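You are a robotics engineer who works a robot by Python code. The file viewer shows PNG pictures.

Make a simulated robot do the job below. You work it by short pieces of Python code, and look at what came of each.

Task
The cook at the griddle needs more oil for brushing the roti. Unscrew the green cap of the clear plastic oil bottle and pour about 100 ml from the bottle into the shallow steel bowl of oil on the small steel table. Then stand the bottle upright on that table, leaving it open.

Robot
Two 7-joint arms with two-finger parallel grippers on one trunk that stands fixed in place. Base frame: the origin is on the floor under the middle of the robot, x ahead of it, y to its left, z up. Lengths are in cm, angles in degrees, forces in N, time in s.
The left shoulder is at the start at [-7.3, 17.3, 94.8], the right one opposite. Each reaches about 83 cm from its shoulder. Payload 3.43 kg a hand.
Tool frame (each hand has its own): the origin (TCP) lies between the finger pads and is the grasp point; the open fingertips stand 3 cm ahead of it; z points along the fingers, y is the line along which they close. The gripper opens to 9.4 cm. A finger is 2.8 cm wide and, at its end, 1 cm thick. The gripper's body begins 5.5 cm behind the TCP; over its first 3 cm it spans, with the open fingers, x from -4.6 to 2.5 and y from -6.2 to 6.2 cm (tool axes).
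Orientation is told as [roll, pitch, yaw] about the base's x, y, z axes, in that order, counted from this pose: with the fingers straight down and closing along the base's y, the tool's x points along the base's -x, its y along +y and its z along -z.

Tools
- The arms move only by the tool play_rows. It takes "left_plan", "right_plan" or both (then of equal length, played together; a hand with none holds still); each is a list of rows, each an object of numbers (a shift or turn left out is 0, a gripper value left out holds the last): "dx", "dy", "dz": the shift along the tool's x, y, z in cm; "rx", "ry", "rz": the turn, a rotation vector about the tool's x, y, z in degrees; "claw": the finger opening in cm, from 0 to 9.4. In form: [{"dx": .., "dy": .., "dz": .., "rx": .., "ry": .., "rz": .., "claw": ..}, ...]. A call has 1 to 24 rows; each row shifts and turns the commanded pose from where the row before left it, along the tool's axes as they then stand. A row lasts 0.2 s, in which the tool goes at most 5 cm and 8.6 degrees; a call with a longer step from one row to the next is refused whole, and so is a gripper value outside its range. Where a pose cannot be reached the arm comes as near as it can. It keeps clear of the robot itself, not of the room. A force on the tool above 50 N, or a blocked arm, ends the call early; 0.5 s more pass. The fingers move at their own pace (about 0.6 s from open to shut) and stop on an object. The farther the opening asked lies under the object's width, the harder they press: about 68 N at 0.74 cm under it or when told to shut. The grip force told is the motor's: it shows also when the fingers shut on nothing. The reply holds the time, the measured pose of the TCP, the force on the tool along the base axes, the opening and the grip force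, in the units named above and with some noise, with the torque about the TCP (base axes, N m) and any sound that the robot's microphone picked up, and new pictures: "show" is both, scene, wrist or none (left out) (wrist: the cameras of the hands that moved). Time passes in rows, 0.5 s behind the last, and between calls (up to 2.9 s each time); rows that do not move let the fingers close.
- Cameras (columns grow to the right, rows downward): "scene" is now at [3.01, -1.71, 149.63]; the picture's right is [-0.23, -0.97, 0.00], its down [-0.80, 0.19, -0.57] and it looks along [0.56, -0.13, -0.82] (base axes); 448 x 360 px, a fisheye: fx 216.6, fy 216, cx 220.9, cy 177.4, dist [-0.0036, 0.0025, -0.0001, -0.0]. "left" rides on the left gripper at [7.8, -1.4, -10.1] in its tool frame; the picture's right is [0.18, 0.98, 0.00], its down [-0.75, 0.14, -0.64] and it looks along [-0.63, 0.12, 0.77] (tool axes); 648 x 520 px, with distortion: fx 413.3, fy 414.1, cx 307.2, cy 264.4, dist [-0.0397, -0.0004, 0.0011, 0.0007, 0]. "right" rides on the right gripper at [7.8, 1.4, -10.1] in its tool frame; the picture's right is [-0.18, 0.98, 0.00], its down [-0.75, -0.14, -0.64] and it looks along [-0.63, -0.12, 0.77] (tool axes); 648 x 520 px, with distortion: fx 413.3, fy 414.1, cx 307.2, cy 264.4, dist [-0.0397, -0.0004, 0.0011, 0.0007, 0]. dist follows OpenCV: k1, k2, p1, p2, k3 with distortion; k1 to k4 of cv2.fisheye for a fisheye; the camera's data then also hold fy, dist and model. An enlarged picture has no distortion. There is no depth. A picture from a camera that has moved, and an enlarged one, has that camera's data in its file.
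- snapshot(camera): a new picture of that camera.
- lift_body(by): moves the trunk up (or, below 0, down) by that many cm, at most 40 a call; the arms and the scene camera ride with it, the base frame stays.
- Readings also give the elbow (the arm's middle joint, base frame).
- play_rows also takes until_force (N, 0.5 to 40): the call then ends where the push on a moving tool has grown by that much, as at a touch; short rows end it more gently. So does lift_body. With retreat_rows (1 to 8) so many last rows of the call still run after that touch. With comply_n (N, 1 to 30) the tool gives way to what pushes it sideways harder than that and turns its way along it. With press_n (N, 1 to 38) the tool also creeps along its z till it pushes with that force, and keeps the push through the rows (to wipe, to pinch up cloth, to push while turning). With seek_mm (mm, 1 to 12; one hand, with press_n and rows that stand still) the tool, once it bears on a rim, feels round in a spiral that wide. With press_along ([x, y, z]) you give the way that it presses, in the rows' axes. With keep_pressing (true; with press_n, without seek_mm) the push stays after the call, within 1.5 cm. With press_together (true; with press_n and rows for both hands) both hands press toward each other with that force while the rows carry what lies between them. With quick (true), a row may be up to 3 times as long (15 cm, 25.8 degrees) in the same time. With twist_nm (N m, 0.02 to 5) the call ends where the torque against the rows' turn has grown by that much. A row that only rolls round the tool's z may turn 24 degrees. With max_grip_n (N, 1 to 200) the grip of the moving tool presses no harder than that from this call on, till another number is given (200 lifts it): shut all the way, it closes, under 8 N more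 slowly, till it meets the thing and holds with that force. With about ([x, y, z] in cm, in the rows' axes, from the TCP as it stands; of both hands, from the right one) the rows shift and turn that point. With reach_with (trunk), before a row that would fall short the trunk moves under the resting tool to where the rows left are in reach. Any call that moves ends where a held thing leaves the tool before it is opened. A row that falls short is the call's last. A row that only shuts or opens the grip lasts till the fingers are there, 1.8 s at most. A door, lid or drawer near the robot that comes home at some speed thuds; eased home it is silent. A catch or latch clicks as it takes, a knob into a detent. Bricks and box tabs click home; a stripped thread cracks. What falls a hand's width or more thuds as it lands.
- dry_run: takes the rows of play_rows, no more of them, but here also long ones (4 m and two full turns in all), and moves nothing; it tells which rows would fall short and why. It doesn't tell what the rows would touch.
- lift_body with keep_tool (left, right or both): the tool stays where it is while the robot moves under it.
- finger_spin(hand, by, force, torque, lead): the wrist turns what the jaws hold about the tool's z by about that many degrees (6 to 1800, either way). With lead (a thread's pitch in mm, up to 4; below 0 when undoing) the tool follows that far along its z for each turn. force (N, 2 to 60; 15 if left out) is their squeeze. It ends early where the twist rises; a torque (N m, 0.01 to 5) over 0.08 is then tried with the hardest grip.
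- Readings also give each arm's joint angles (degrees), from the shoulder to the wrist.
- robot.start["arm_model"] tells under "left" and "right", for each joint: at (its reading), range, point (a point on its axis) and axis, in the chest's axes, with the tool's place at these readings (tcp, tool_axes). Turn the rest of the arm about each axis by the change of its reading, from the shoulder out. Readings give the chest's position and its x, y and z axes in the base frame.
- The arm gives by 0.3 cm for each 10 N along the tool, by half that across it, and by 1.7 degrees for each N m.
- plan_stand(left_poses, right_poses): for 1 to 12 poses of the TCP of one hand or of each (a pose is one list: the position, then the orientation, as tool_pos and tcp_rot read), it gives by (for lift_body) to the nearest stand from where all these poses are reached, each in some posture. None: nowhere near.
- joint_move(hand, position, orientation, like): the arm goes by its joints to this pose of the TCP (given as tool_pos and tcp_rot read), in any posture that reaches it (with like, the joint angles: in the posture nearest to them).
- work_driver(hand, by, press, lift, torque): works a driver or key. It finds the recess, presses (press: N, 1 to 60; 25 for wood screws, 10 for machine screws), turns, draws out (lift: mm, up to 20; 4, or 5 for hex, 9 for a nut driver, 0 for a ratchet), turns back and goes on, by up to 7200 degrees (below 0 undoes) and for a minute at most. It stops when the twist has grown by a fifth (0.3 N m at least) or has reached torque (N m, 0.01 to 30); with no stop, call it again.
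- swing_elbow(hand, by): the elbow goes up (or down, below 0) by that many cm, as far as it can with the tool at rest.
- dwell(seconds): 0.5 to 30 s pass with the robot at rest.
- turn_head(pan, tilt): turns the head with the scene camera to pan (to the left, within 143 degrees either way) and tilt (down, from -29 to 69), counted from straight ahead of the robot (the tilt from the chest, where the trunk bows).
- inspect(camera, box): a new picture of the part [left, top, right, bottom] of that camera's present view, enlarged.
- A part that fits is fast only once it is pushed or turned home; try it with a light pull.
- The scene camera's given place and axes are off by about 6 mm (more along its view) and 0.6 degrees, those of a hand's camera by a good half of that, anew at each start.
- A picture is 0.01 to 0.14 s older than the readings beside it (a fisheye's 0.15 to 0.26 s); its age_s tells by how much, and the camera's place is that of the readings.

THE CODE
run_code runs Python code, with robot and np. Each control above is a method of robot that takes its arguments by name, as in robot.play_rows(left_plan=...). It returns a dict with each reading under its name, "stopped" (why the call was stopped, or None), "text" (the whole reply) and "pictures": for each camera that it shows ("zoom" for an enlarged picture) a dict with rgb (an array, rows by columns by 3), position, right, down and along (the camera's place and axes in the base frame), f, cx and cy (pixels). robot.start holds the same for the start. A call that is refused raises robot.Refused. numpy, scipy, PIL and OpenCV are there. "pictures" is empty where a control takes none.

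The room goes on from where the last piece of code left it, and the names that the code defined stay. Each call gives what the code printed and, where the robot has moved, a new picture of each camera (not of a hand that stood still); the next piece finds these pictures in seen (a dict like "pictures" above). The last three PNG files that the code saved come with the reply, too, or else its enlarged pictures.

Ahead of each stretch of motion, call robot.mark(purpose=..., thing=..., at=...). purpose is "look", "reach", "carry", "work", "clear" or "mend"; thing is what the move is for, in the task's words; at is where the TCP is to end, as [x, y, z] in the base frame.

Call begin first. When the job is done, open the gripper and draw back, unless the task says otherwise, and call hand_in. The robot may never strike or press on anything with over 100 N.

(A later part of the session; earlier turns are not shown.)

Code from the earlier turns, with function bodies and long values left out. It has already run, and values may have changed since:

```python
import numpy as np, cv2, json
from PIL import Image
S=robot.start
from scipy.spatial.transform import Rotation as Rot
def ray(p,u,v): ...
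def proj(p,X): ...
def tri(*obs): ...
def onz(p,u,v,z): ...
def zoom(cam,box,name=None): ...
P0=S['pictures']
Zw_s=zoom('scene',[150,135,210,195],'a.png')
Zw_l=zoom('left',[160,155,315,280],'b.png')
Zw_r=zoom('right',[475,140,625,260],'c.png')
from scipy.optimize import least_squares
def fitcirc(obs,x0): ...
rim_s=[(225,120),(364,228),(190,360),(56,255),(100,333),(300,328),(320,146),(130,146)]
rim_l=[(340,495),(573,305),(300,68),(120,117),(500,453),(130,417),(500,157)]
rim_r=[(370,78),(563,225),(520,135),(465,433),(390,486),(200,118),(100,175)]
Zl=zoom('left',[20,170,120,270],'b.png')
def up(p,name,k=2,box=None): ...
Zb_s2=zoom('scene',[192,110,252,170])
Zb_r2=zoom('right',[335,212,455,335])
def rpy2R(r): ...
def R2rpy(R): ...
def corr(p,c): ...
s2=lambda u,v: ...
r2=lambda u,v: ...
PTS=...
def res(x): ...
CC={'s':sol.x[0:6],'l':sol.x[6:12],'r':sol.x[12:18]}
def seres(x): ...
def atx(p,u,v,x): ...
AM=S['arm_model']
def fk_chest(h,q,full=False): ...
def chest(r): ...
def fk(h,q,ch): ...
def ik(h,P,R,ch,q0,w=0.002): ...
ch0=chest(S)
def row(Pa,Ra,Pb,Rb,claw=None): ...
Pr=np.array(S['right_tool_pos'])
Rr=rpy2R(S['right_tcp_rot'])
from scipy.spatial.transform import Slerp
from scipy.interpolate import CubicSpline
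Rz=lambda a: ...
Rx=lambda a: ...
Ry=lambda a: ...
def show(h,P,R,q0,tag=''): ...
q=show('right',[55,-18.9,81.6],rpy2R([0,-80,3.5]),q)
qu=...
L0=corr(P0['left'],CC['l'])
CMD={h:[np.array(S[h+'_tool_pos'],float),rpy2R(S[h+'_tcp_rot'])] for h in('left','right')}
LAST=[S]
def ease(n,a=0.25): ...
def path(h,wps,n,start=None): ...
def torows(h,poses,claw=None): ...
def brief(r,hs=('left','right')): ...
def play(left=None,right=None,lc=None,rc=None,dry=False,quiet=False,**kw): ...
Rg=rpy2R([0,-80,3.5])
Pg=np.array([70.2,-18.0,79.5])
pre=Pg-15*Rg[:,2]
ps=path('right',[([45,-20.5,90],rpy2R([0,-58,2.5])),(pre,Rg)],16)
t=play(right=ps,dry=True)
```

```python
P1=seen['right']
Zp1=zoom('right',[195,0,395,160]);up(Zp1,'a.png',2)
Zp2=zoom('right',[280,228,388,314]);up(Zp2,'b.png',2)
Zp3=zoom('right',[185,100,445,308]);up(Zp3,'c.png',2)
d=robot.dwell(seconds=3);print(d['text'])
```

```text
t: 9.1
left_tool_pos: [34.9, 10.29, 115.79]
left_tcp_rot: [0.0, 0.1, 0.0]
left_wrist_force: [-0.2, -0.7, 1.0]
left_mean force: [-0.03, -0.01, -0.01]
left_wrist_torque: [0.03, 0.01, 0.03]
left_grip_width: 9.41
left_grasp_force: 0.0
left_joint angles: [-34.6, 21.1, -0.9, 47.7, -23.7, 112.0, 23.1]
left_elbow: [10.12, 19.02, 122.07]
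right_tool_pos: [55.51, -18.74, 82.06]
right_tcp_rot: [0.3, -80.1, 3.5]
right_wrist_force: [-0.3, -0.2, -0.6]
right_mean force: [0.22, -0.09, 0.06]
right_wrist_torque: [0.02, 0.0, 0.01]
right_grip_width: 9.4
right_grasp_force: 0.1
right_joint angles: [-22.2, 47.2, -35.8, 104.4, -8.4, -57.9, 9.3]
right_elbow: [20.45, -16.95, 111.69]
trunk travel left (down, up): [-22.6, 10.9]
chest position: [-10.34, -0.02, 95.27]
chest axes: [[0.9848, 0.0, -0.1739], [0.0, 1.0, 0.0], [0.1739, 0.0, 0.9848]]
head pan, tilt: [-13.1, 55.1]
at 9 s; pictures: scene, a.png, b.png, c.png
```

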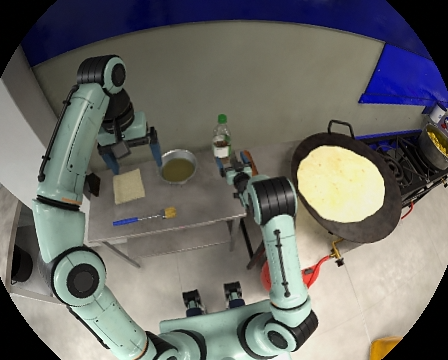

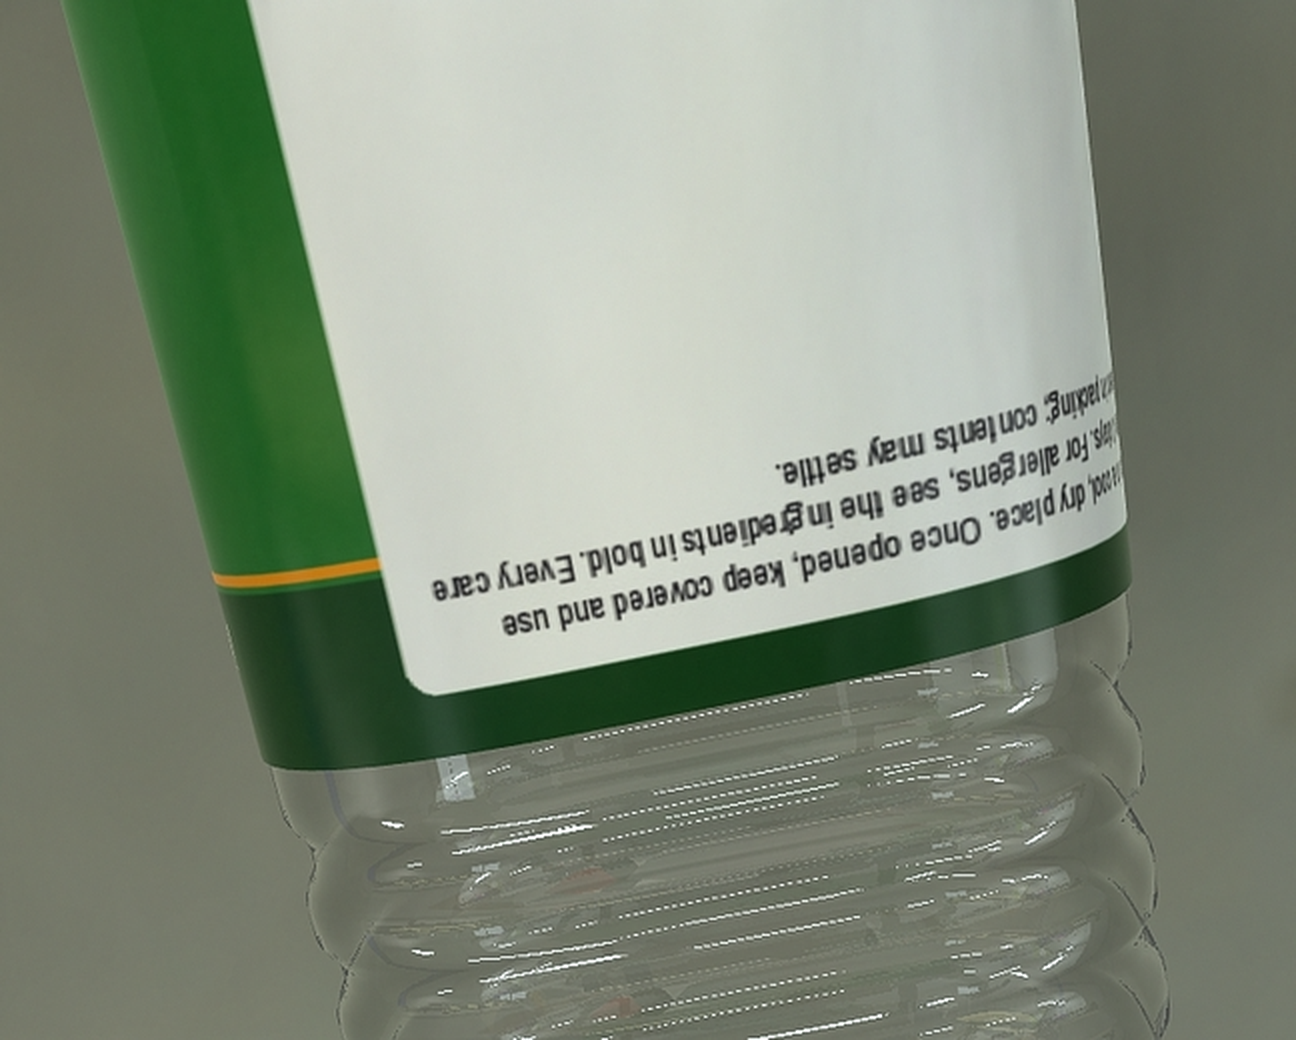

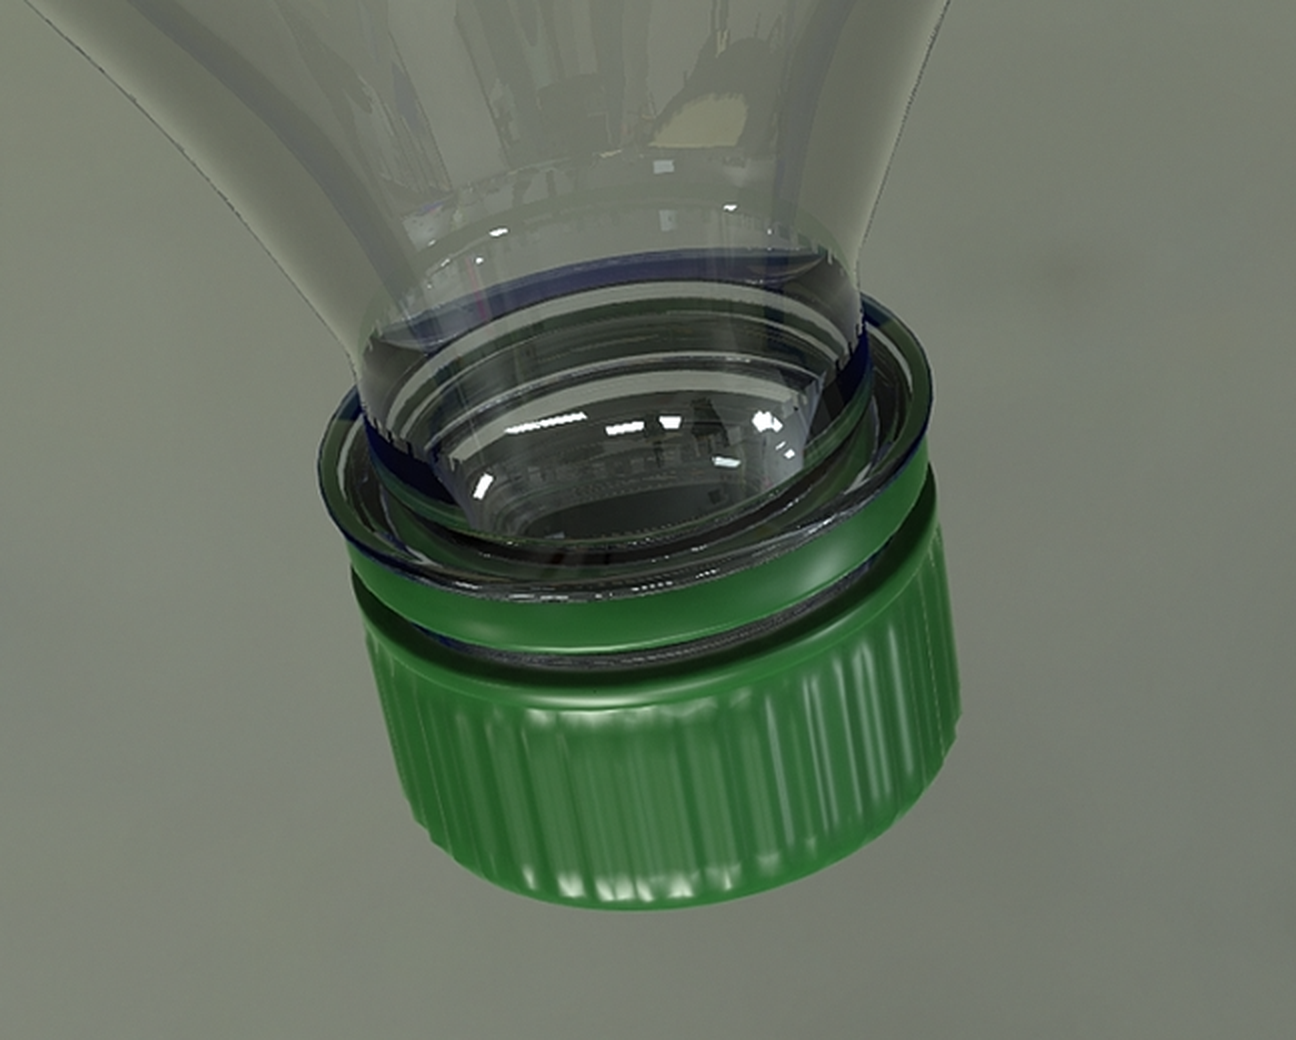

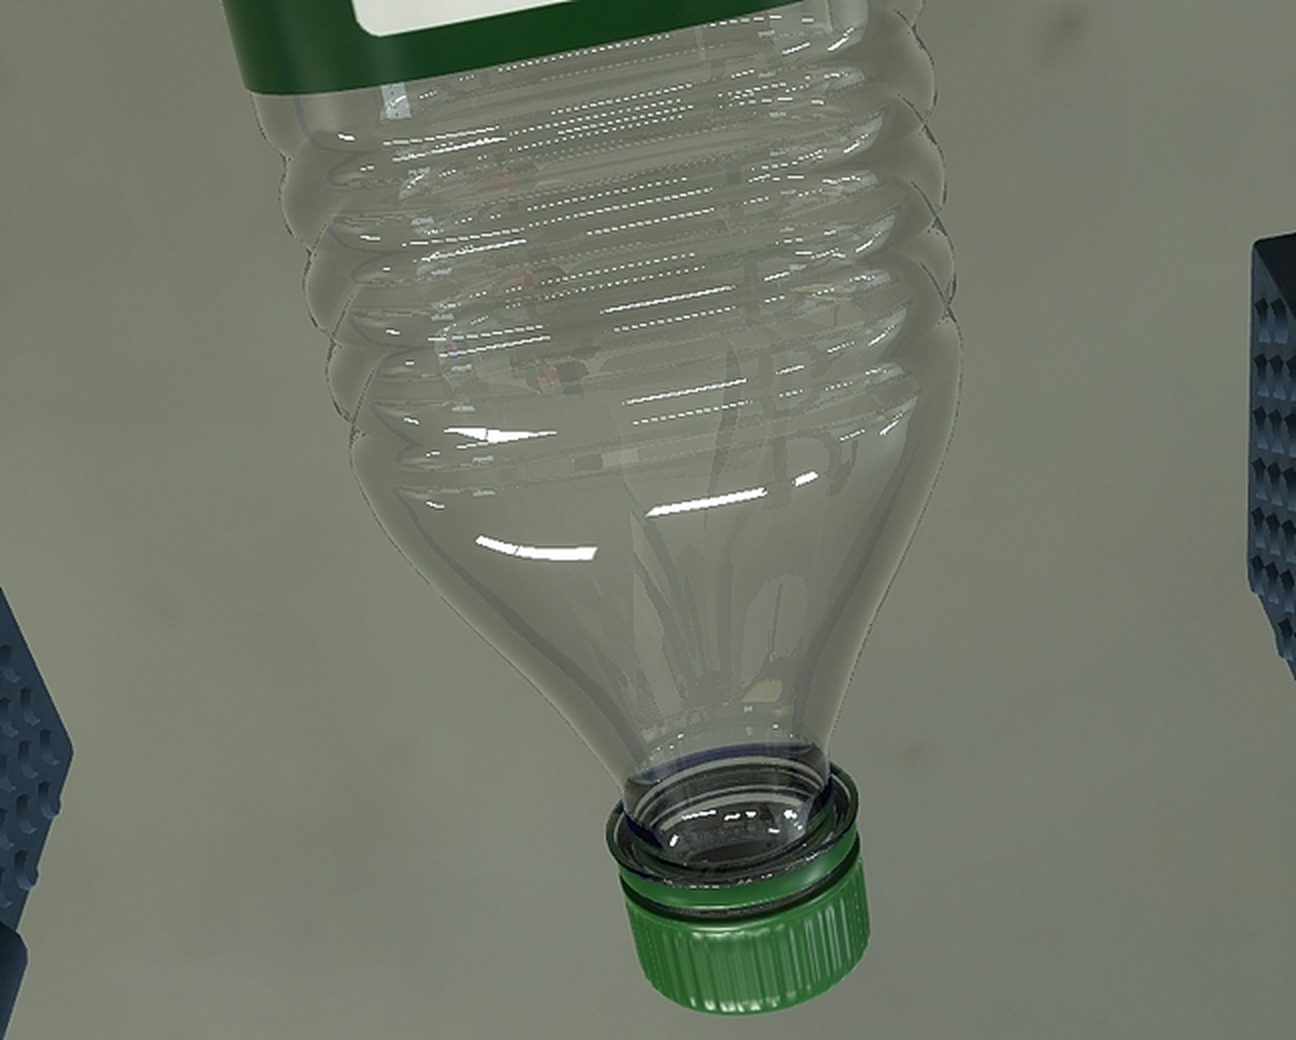

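```python
F0=np.array(d['right_mean force'])
PTS[6][1].append(('r',Zp1,*r2(413,693)))
PTS.append((0,[('r',Zp1,*r2(378,565)),('r',Zb_r2,*r2(464,488)),('s',Zb_s2,*s2(683,723)),('l',Zl,257,299)]))
PTS.append((0,[('r',Zp1,*r2(779,466)),('r',Zb_r2,*r2(660,442))]))
X0=np.concatenate([tri(*[o[1:] for o in obs])[0] for _,obs in PTS])
def res(x):
    C={'s':x[0:6],'l':x[6:12],'r':x[12:18]};zt=x[18];X=x[19:].reshape(-1,3);r=[]
    r+=list(x[0:6]/np.array([.4,.4,.6,.4,.4,.4]))+list(x[6:18]/np.array([.2,.2,.3,.2,.2,.2]*2))
    for (t,obs),Xi in zip(PTS,X):
        for c,p,u,v in obs:
            r+=list((proj(corr(p,C[c]),Xi)[0]-[u,v])/(3 if p is Zp1 else 1.5))
        if t:r.append((Xi[2]-zt)/0.1)
    return np.array(r)
sol=least_squares(res,np.r_[np.zeros(18),65.5,X0])
CC={'s':sol.x[0:6],'l':sol.x[6:12],'r':sol.x[12:18]}
print({k:v.round(2) for k,v in CC.items()},sol.x[18],sol.cost);print(sol.x[19:].reshape(-1,3).round(2))
Bs=corr(Zb_s2,CC['s']);Br=corr(Zb_r2,CC['r'])
s=least_squares(seres,[71,-18,78,4,0,3]);print(s.x.round(2),np.round(s.fun,2));bx,by=s.x[:2]
print('cap top',atx(Bs,*s2(566,141),bx))
A1,A2,A3=[corr(p,CC['r']) for p in (Zp1,Zp2,Zp3)]
print('edges',[atx(A1,*r2(*q),bx-1) for q in [(63,0),(1075,0),(265,760),(1131,585)]])
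print('flange',[atx(A2,*r2(*q),bx) for q in [(318,475),(933,385)]])
print('cap sides',[atx(A2,*r2(*q),bx) for q in [(365,640),(943,540),(412,810),(961,715)]])
print('cap front',[atx(A2,*r2(*q),bx-1.8) for q in [(650,595),(655,645),(665,680),(690,906)]])
print('profile',[atx(A3,*r2(*q),bx) for q in [(352,460),(961,360),(410,570),(935,490),(520,670),(880,610),(615,790),(830,750)]])
print(fitcirc([(corr(Zw_s,CC['s']),rim_s),(corr(Zw_l,CC['l']),rim_l),(corr(Zw_r,CC['r']),rim_r)],[60,5,75,9]))
```

```text
{'s': array([-0.07, -0.12, -0.5 , -0.21,  0.31, -0.25]), 'l': array([-0.11, -0.12,  0.35, -0.05, -0.18,  0.15]), 'r': array([ 0.08,  0.02, -0.18, -0.15, -0.  ,  0.06])} 66.15900849917253 12.81954293119501
[[ 58.23   3.67  66.19]
 [ 59.43   8.13  66.16]
 [ 47.25  12.24  67.84]
 [ 47.56   8.    67.89]
 [ 37.92 -21.64  66.16]
 [ 38.12  50.79  66.17]
 [ 66.26 -20.48  78.97]
 [ 65.94 -20.47  72.75]
 [ 73.8  -20.15  79.16]
 [ 71.67 -24.92  69.6 ]
 [ 64.97 -19.02  66.23]
 [ 76.19  -7.13  66.04]
 [ 66.62 -25.25  69.11]
 [ 66.28 -20.53  78.02]
 [ 65.98 -17.27  77.88]]
[ 70.08 -18.2   79.44   3.98   3.56   3.18] [-0.06 -0.01  0.01  0.02  0.05  0.04  0.06 -0.11 -0.04 -0.03  0.02  0.03
 -0.05  0.02  0.03 -0.01 -0.07 -0.06  0.01  0.01  0.07  0.04  0.03  0.02
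 -0.02]
cap top [ 70.08 -18.26  93.56]
edges [array([ 69.08, -22.27,  73.69]), array([ 69.08, -14.2 ,  75.19]), array([ 69.08, -22.27,  79.67]), array([ 69.08, -14.23,  79.69])]
flange [array([ 70.08, -20.09,  91.09]), array([ 70.08, -16.31,  91.22])]
cap sides [array([ 70.08, -20.03,  92.31]), array([ 70.08, -16.39,  92.33]), array([ 70.08, -19.96,  93.63]), array([ 70.08, -16.44,  93.63])]
cap front [array([ 68.28, -18.22,  91.23]), array([ 68.28, -18.24,  91.57]), array([ 68.28, -18.22,  91.82]), array([ 68.28, -18.32,  93.44])]
profile [array([ 70.08, -22.35,  84.68]), array([ 70.08, -14.17,  84.91]), array([ 70.08, -21.96,  86.38]), array([ 70.08, -14.7 ,  86.65]), array([ 70.08, -20.79,  88.17]), array([ 70.08, -15.65,  88.26]), array([ 70.08, -19.82,  90.35]), array([ 70.08, -16.63,  90.33])]
(array([66.45,  3.97, 71.74,  9.87]), array([-0.09,  0.05, -0.03,  0.01, -0.01, -0.06,  0.04, -0.14, -0.09,
        0.06,  0.06,  0.12,  0.23, -0.03, -0.08,  0.03, -0.05, -0.1 ,
        0.13, -0.01, -0.06,  0.01]))
at 9 s; pictures: none, as the robot has not moved
```

```python
Pg=np.array([70.05,-18.3,79.3])
ps=path('right',[(Pg-8*Rg[:,2],Rg),(Pg,Rg)],9)
t=play(right=ps,dry=True);print(t)
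if 'every row' in t:
    robot.mark(purpose='reach',thing='oil bottle',at=Pg.tolist())
    r=play(right=ps);print(r['chest position'])
    err=np.array(r['right_tool_pos'])-[70.08,-18.22,79.3];print(err)
    if not r['stopped'] and np.abs(err).max()<0.3 and np.linalg.norm(r['right_wrist_force'])<3:
        r=play(right=[tuple(CMD['right'])],rc=0,max_grip_n=25);print(r['text'])
```

```text
every row is in reach
t 11.2 stopped None
right [70.01, -18.34, 79.21] [0.1, -80.0, 3.7] F [1.2, -0.9, -0.4] T [-0.03, -0.02, 0.0] w 9.4 0.1 q [-10.5, 68.4, -31.6, 54.1, -10.7, -31.4, 17.7]
[-10.33, -0.03, 95.26]
[-0.07 -0.12 -0.09]
t 12.8 stopped None
right [70.06, -18.3, 79.27] [0.5, -80.1, 3.0] F [0.3, 1.8, 0.2] T [-0.01, 0.0, -0.01] w 8.16 21.0 q [-10.7, 68.5, -31.7, 54.2, -10.0, -31.3, 17.3]
t: 12.8
left_tool_pos: [34.9, 10.3, 115.78]
left_tcp_rot: [0.0, 0.1, 0.0]
left_wrist_force: [-0.9, 0.4, 0.0]
left_mean force: [-0.11, 0.09, -0.03]
left_wrist_torque: [0.02, 0.01, 0.07]
left_grip_width: 9.41
left_grasp_force: 0.1
left_joint angles: [-34.6, 21.2, -0.9, 47.6, -23.7, 112.0, 23.1]
left_elbow: [10.12, 19.02, 122.07]
right_tool_pos: [70.06, -18.3, 79.27]
right_tcp_rot: [0.5, -80.1, 3.0]
right_wrist_force: [0.3, 1.8, 0.2]
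right_mean force: [0.34, 0.79, 0.15]
right_wrist_torque: [-0.01, 0.0, -0.01]
right_grip_width: 8.16
right_grasp_force: 21.0
right_joint angles: [-10.7, 68.5, -31.7, 54.2, -10.0, -31.3, 17.3]
right_elbow: [24.89, -16.8, 99.42]
right joints allow a turn about the tool's z of: [350.0, -290.0]
trunk travel left (down, up): [-22.6, 10.9]
chest position: [-10.34, -0.01, 95.26]
chest axes: [[0.9847, 0.0, -0.174], [0.0, 1.0, -0.0001], [0.174, 0.0001, 0.9847]]
head pan, tilt: [-13.1, 55.1]
at 13 s; pictures: scene, right
```

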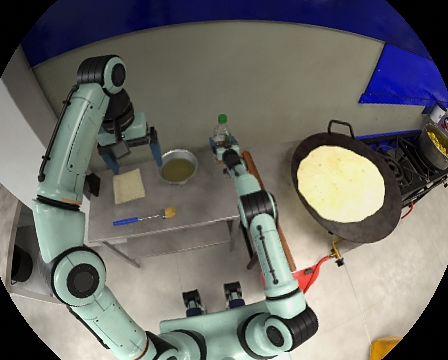

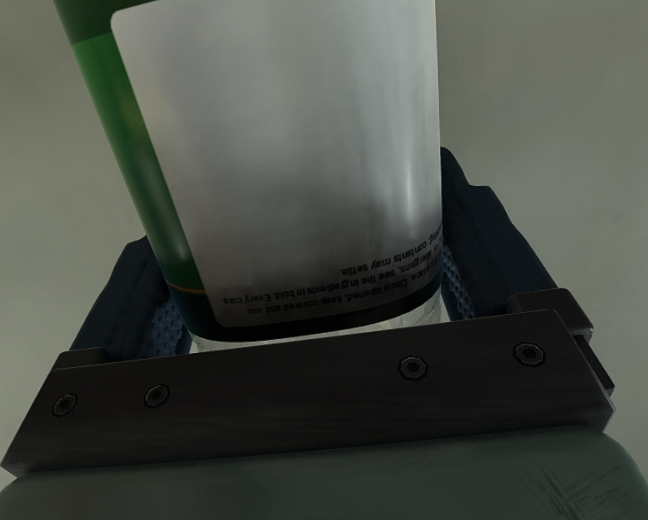

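```python
Pgm=np.array(r['right_tool_pos']);Rgm=rpy2R(r['right_tcp_rot']);G0=seen['right']
cap_t=Rgm.T@(np.array([70.08,-18.25,93.55])-Pgm);axis_t=Rgm.T@[0,0,1.];print(cap_t,axis_t)
Pu=np.array([42.,-1,82.]);Ru=rpy2R([0,-80,32])
pr=[(Pg+[0,0,.4],Rg),(Pg+[-.15,0,1.3],Rg),(Pg+[-.7,0.05,2.4],Rg)]
pr+=path('right',[([57,-14,83],rpy2R([0,-80,15])),(Pu,Ru)],17,start=pr[-1])
Rl=rpy2R([0,0,-20])
pl=path('left',[([39.5,3.5,111],rpy2R([0,0,-11])),([42,-1,103.5],Rl)],20)
t=play(left=pl,right=pr,dry=True);print(t)
show('left',*pl[-1],r['left_joint angles']);show('right',*pr[-1],r['right_joint angles'])
if 'every row' in t:
    robot.mark(purpose='carry',thing='oil bottle',at=Pu.tolist())
    r=play(left=pl,right=pr,lc=[9.4]*12+[6.0]*8);print(r['chest position'])
```

```text
[-14.07124495   0.07011364  -2.4323753 ] [-0.98510933  0.00150035 -0.17192255]
every row is in reach
 left [ 42.   -1.  103.5] [-33.  41.   3.  43. -24.  99.  11.] 0.0 elbow [ 16.  13. 116.] wrist [ 42.  -1. 124.]
 right [42. -1. 82.] [-29.  42. -26. 127. -23. -72.  -1.] 0.0 elbow [ 18. -15. 115.] wrist [ 25. -12.  86.]
t 17.2 stopped None
left [41.9, -1.1, 103.5] [0.1, -0.1, -20.0] F [0.1, 0.8, -0.2] T [0.0, 0.01, -0.02] w 6.03 0.1 q [-33.8, 40.2, 2.4, 44.2, -24.1, 98.4, 10.9]
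right [42.09, -1.01, 82.05] [1.2, -79.8, 31.0] F [0.8, -0.3, -5.2] T [0.02, 0.0, 0.02] w 8.17 20.9 q [-32.0, 43.2, -28.9, 127.2, -23.2, -72.7, 1.0]
[-10.32, -0.02, 95.27]
at 17 s; pictures: scene, right, left
```

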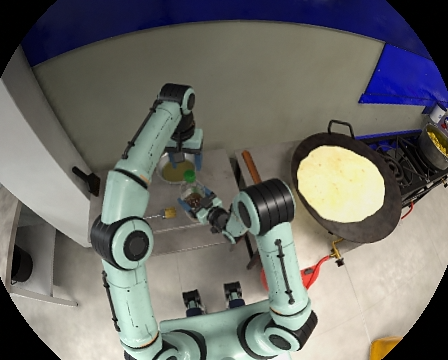

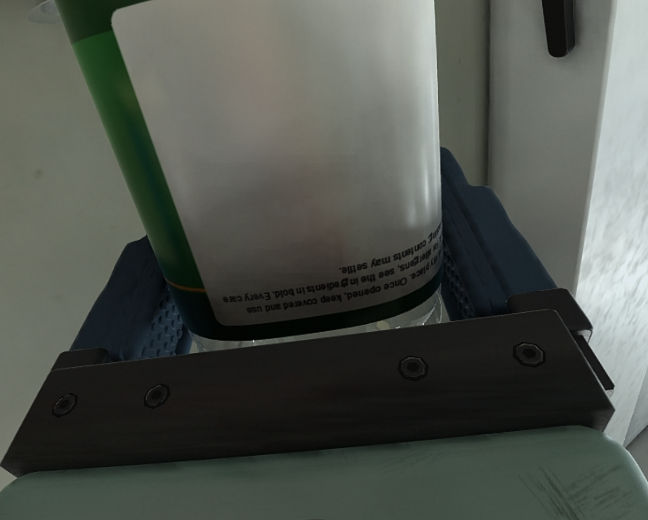

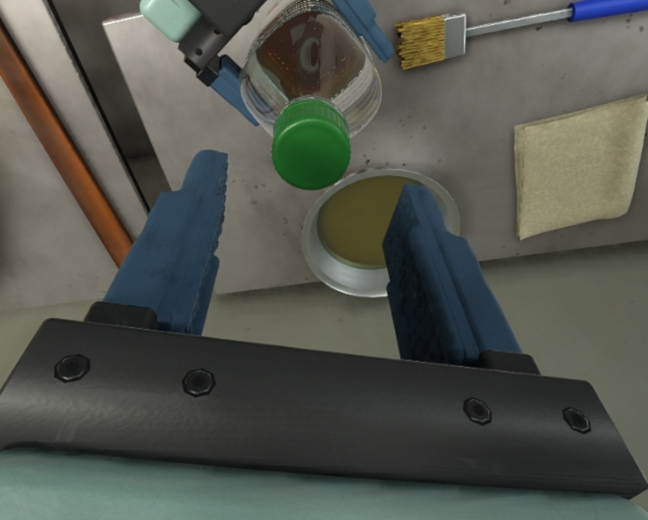

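```python
L2=seen['left']
Zc_l=zoom('left',[252,100,372,196]);up(Zc_l,'a.png',2)
Zc_s=zoom('scene',[165,145,215,195]);up(Zc_s,'b.png',2)
Pm=np.array(r['right_tool_pos']);Rm=rpy2R(r['right_tcp_rot']);capP=Pm+Rm@cap_t;print(capP,Rm@axis_t)
def overlay(p,curves,name,k=2):
    im=cv2.resize(p['rgb'],None,fx=k,fy=k,interpolation=cv2.INTER_CUBIC)
    for X in curves:
        for u,v in proj(p,X): cv2.circle(im,(int(round((u+.5)*k-.5)),int(round((v+.5)*k-.5))),1,(255,0,0),-1)
    Image.fromarray(im).save(name)
def circ(c,R,n=60):
    a=np.linspace(0,2*np.pi,n,endpoint=False);return np.array(c)+R*np.stack([np.cos(a),np.sin(a),0*a],1)
overlay(corr(Zc_l,CC['l']),[circ(capP,1.75),[capP]],'a.png')
overlay(corr(Zc_s,CC['s']),[circ(capP,1.75),[capP]],'b.png')
```

```text
[42.16323466 -0.9436453  96.32975958] [5.58073741e-03 9.02780926e-04 9.99984020e-01]
at 17 s; pictures: a.png, b.png
```

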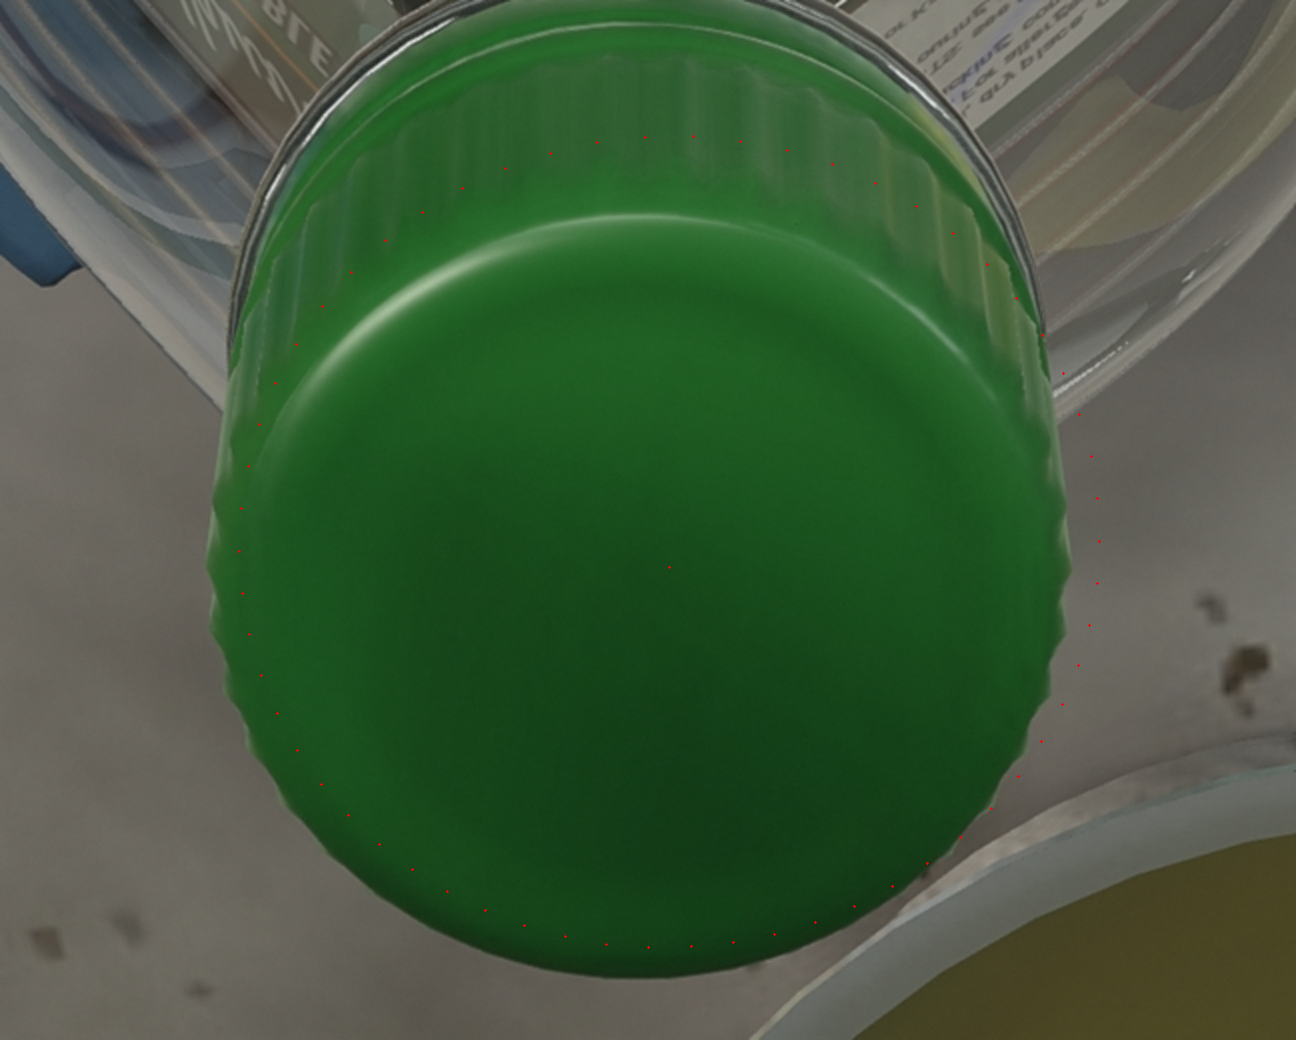

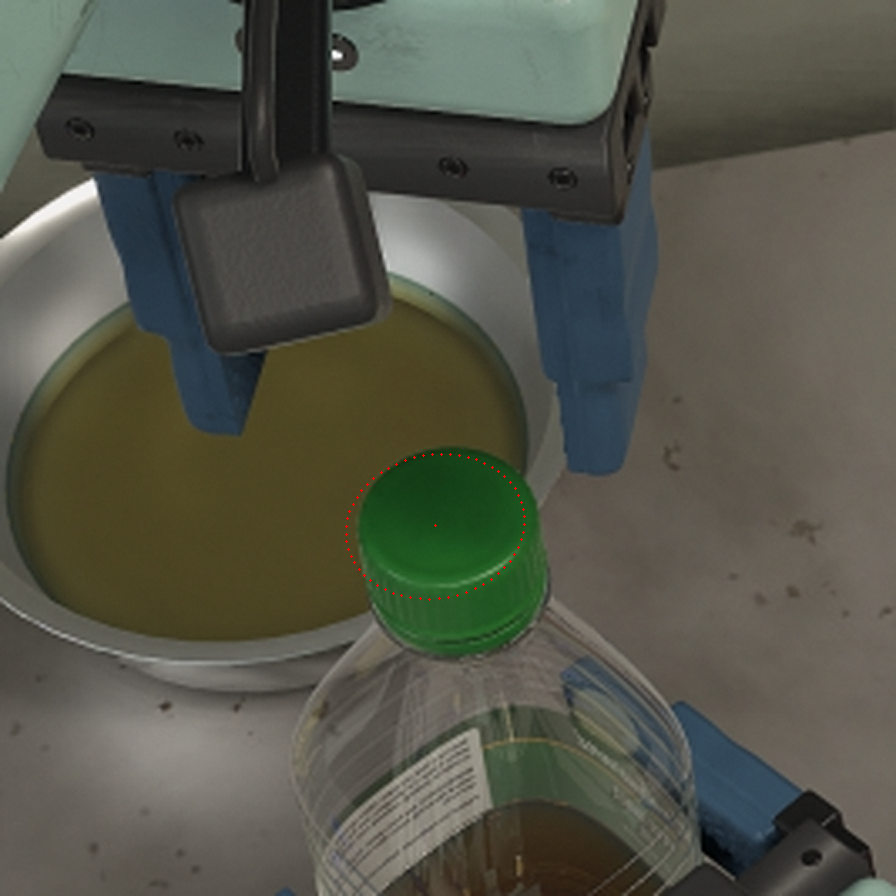

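```python
c1=tri((corr(Zc_l,CC['l']),*r2(640,597)),(corr(Zc_s,CC['s']),*r2(449,517)));print(c1, onz(Zc_l,*r2(640,597),96.35))
Pc=np.array([c1[0][0],c1[0][1],97.8])
assert np.linalg.norm(Pc[:2]-capP[:2])<0.5
pl=path('left',[(Pc+[0,0,2.5],Rl),(Pc,Rl)],6)
robot.mark(purpose='reach',thing='green cap',at=Pc.tolist())
r=play(left=pl,lc=5.0);brief(r,['right'])
Zc_l=zoom('left',[220,130,420,290]);up(Zc_l,'a.png',1.5)
Zc_s=zoom('scene',[170,155,210,195]);up(Zc_s,'b.png',2)
```

```text
(array([42.36, -1.17, 96.2 ]), [0.08, 0.08]) [42.29 -0.93 96.35]
t 18.9 stopped None
left [42.34, -1.23, 97.87] [0.3, 0.1, -20.1] F [0.5, -0.3, -0.4] T [0.0, 0.01, 0.01] w 5.0 0.1 q [-31.4, 39.2, 2.1, 56.1, -23.8, 87.5, 12.9]
t 18.9 stopped None
right [42.12, -1.02, 82.05] [1.2, -79.8, 31.0] F [-0.2, -0.6, -4.8] T [-0.01, 0.01, 0.0] w 8.17 20.7 q [-32.0, 43.2, -28.9, 127.2, -23.2, -72.7, 1.0]
at 19 s; pictures: scene, left, a.png, b.png
```

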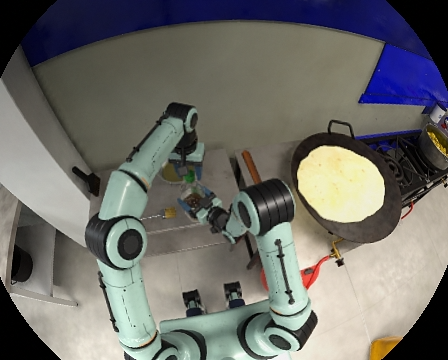

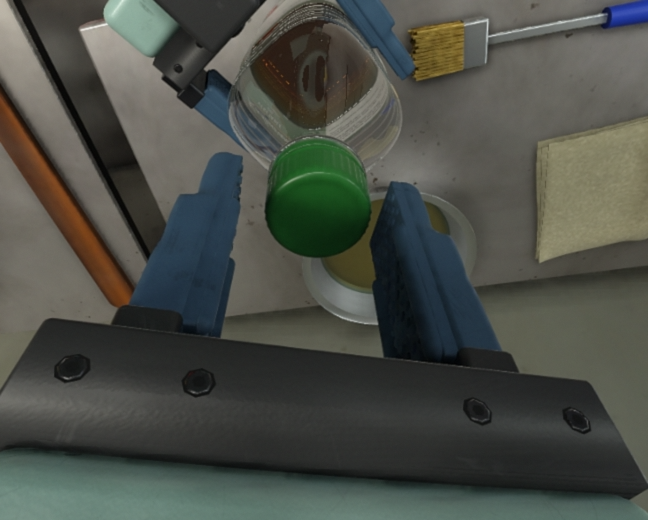

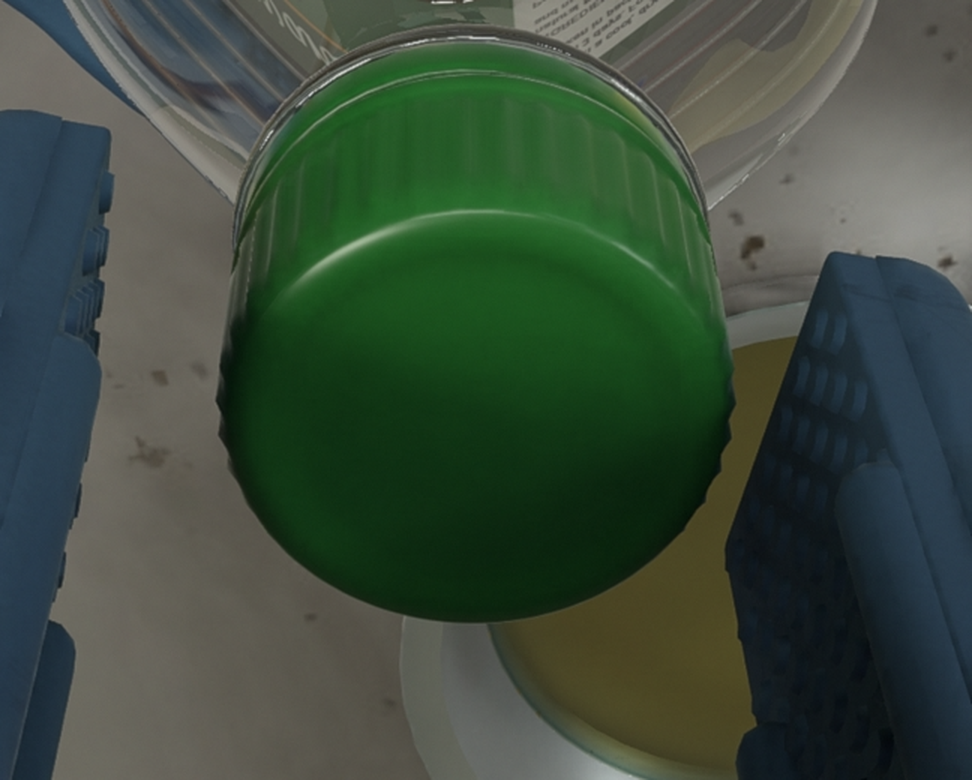

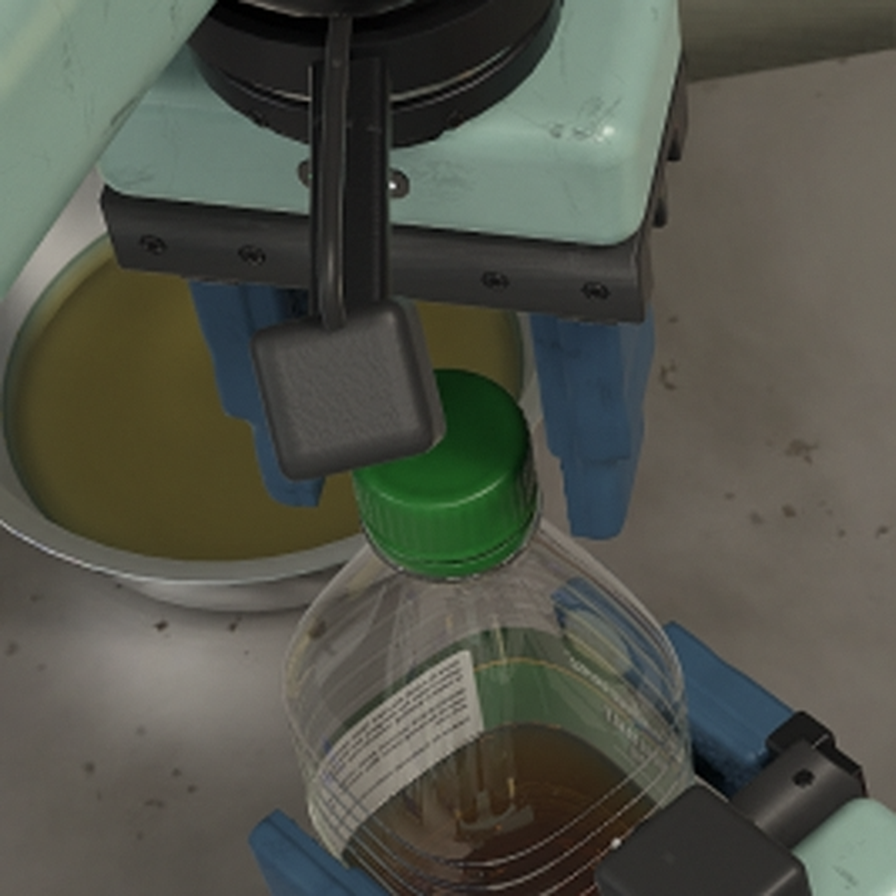

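```python
Pl=np.array(r['left_tool_pos']);Rlm=rpy2R(r['left_tcp_rot'])
f15=lambda u,v:((u+.5)/1.5-.5,(v+.5)/1.5-.5)
for nm,p in (('raw',Zc_l),('corr',corr(Zc_l,CC['l']))):
    print(nm,[ (Rlm.T@(onz(p,*f15(*q),Pl[2]-3)-Pl)).round(2) for q in [(110,128),(831,252)]])
    pts=[(217,400),(735,400),(475,622),(300,570),(650,563),(232,472),(718,478)]
    for R_ in (1.75,1.8):
        def f(x): return [np.hypot(*(np.array(ray(p,*f15(*q))[0]+ray(p,*f15(*q))[1]*(x[2]-p['position'][2])/ray(p,*f15(*q))[1][2])[:2]-x[:2]))-R_ for q in pts]
        s=least_squares(f,[42,-1,96]);print(R_,s.x.round(2),(Rlm.T@(s.x-Pl)).round(2))
```

```text
raw [array([ 1.19, -2.54,  2.99]), array([1.19, 2.77, 3.02])]
1.75 [42.05 -0.87 96.66] [0.39 0.23 1.21]
1.8 [42.26 -0.9  96.34] [0.18 0.28 1.53]
corr [array([ 1.2 , -2.63,  2.99]), array([1.18, 2.54, 3.02])]
1.75 [42.17 -1.05 96.32] [0.22 0.11 1.55]
1.8 [42.39 -1.07 96.  ] [0.01 0.16 1.87]
at 19 s; pictures: none, as the robot has not moved
```

```python
Pc=CMD['left'][0]+Rl@[0.12,0.14,0.05]
robot.mark(purpose='work',thing='green cap',at=Pc.tolist())
r=play(right=[tuple(CMD['right'])],rc=0,max_grip_n=35)
r=play(left=[(Pc,Rl)],lc=4.2)
r=robot.finger_spin(hand='left',by=-360,force=40,torque=2.0,lead=-3);print(r['text'])
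G1=robot.snapshot(camera='right')['pictures']['right'];Image.fromarray(G1['rgb']).save('a.png')
```

```text
t 19.8 stopped None
right [42.08, -1.01, 82.03] [-0.6, -80.2, 32.8] F [0.2, 0.3, -3.7] T [-0.02, 0.01, 0.02] w 8.08 32.1 q [-32.0, 43.4, -28.9, 127.2, -23.0, -73.2, 0.6]
t 20.8 stopped None
left [42.36, -1.1, 97.82] [0.2, 0.1, -20.1] F [0.9, -1.1, 0.0] T [-0.02, 0.02, -0.02] w 4.19 0.1 q [-31.2, 38.7, 2.1, 56.9, -23.7, 87.1, 12.9]
t: 36.2
left_tool_pos: [42.24, -1.05, 98.54]
left_tcp_rot: [-0.6, -0.5, 130.2]
left_wrist_force: [0.7, -0.1, 0.1]
left_wrist_torque: [0.01, 0.0, -0.03]
left_grip_width: 3.52
left_grasp_force: 39.2
left_joint angles: [-46.5, 40.9, -28.3, 55.7, -5.0, 85.8, 153.3]
left_elbow: [14.31, 10.37, 117.81]
right_tool_pos: [42.13, -0.92, 82.05]
right_tcp_rot: [3.9, -80.0, 28.1]
right_wrist_force: [0.5, 0.2, -4.5]
right_wrist_torque: [0.0, -0.02, -0.01]
right_grip_width: 8.08
right_grasp_force: 32.4
right_joint angles: [-31.9, 43.0, -28.7, 127.1, -23.2, -72.6, 1.4]
right_elbow: [18.16, -13.99, 114.68]
trunk travel left (down, up): [-22.6, 10.9]
chest position: [-10.32, -0.02, 95.27]
chest axes: [[0.9847, 0.0, -0.1742], [0.0, 1.0, 0.0], [0.1742, 0.0, 0.9847]]
head pan, tilt: [-13.1, 55.1]
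fingers rolled: -330.0
strokes: 3
stopped: it has come off its thread and is still held
at 36 s; pictures: scene, left, a.png
```

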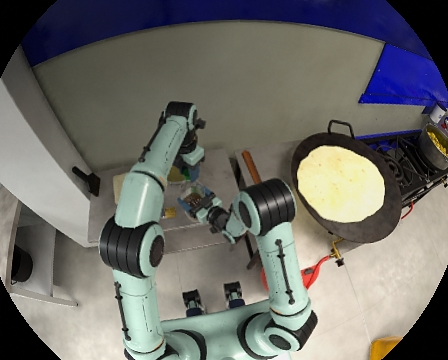

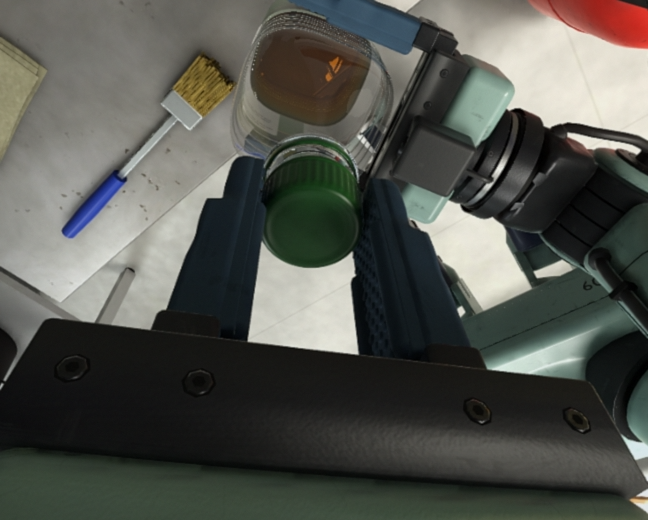

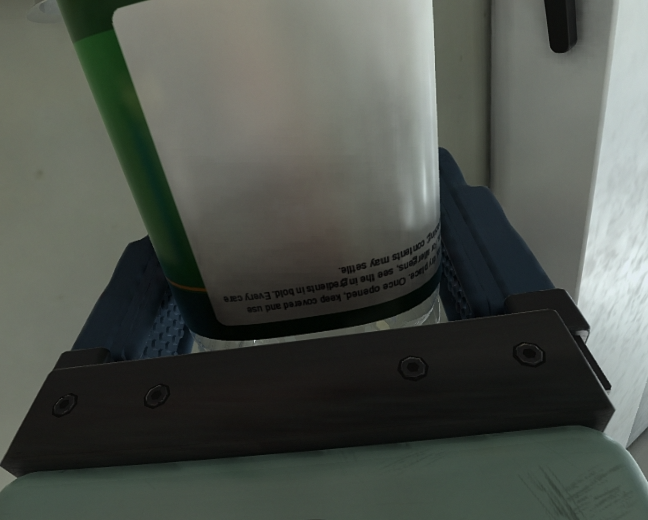

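```python
CMD['left']=[np.array(r['left_tool_pos']),rpy2R(r['left_tcp_rot'])]
P,R=CMD['left']
Pk=np.array([52.3,16,69.5])
robot.mark(purpose='carry',thing='green cap',at=Pk.tolist())
r=play(left=[(P+[0,0,z],R) for z in (1,2,3)],until_force=8)
assert not r['stopped']
P,R=CMD['left']
Rk=rpy2R([0,0,-15])
pl=path('left',[([46.5,7.5,100.5],rpy2R([0,0,95])),([51.3,15,89],rpy2R([0,0,48])),(Pk+[0,0,1.6],Rk)],24)
print(np.round([p for p,_ in pl],1))
t=play(left=pl,dry=True);print(t)
if 'every row' in t:
    r=play(left=pl);brief(r,['right']);print(r['chest position'])
```

```text
t 38.0 stopped None
left [42.33, -1.12, 101.57] [-0.6, -0.5, 130.2] F [0.0, 0.2, 0.1] T [0.01, 0.0, -0.02] w 3.53 66.8 q [-46.2, 42.0, -28.2, 48.1, -4.7, 92.5, 152.9]
[[ 42.3  -0.9 101.6]
 [ 42.6  -0.4 101.6]
 [ 43.    0.5 101.6]
 [ 43.5   1.7 101.7]
 [ 44.3   3.2 101.7]
 [ 45.2   5.  101.4]
 [ 46.1   6.8 100.8]
 [ 47.1   8.6  99.8]
 [ 48.1  10.2  98.2]
 [ 49.   11.6  96.3]
 [ 49.8  12.9  94.2]
 [ 50.6  14.   91.9]
 [ 51.2  14.9  89.5]
 [ 51.7  15.5  87.1]
 [ 52.   16.   84.7]
 [ 52.2  16.2  82.4]
 [ 52.4  16.4  80.1]
 [ 52.4  16.4  77.8]
 [ 52.4  16.3  75.8]
 [ 52.4  16.2  74.1]
 [ 52.4  16.1  72.8]
 [ 52.3  16.1  71.8]
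 [ 52.3  16.   71.3]
 [ 52.3  16.   71.1]]
every row is in reach
t 43.2 stopped None
left [52.34, 15.9, 71.16] [0.0, -0.2, -14.9] F [0.8, -0.4, -0.3] T [0.0, -0.02, 0.0] w 3.53 66.4 q [-5.1, 61.1, -3.7, 47.5, -19.1, 63.2, -5.7]
t 43.2 stopped None
right [42.13, -0.92, 82.05] [4.2, -79.9, 27.7] F [0.8, -0.6, -4.2] T [-0.01, -0.01, -0.02] w 8.08 32.2 q [-31.9, 43.0, -28.7, 127.1, -23.2, -72.6, 1.4]
[-10.32, -0.02, 95.27]
at 43 s; pictures: scene, left
```

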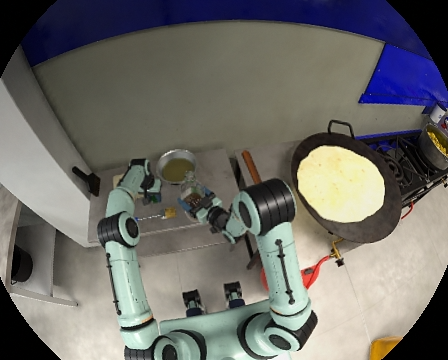

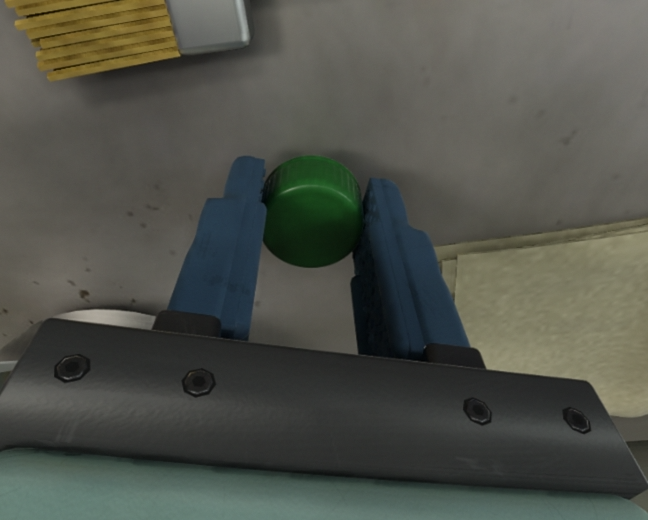

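```python
P,R=CMD['left']
r=play(left=[(P-[0,0,z],R) for z in np.r_[0.4,0.8,1.1,np.arange(1.3,3.0,0.15)]],until_force=3)
Zm_s=zoom('scene',[170,160,210,200]);up(Zm_s,'a.png',2)
Zw_s2=zoom('scene',[153,142,201,190]);up(Zw_s2,'b.png',2)
```

```text
t 46.2 stopped stopped in row 12 (left hand): the force on the tool changed by as much as was asked; the commanded pose now lies on the row's line, as far along as the tool got
left [52.29, 16.03, 69.25] [0.0, -0.2, -14.8] F [-0.2, 0.2, 0.2] T [0.0, -0.03, -0.01] w 3.53 66.8 q [-4.4, 63.3, -3.8, 46.7, -19.1, 61.7, -5.8]
at 46 s; pictures: scene, left, a.png, b.png
```

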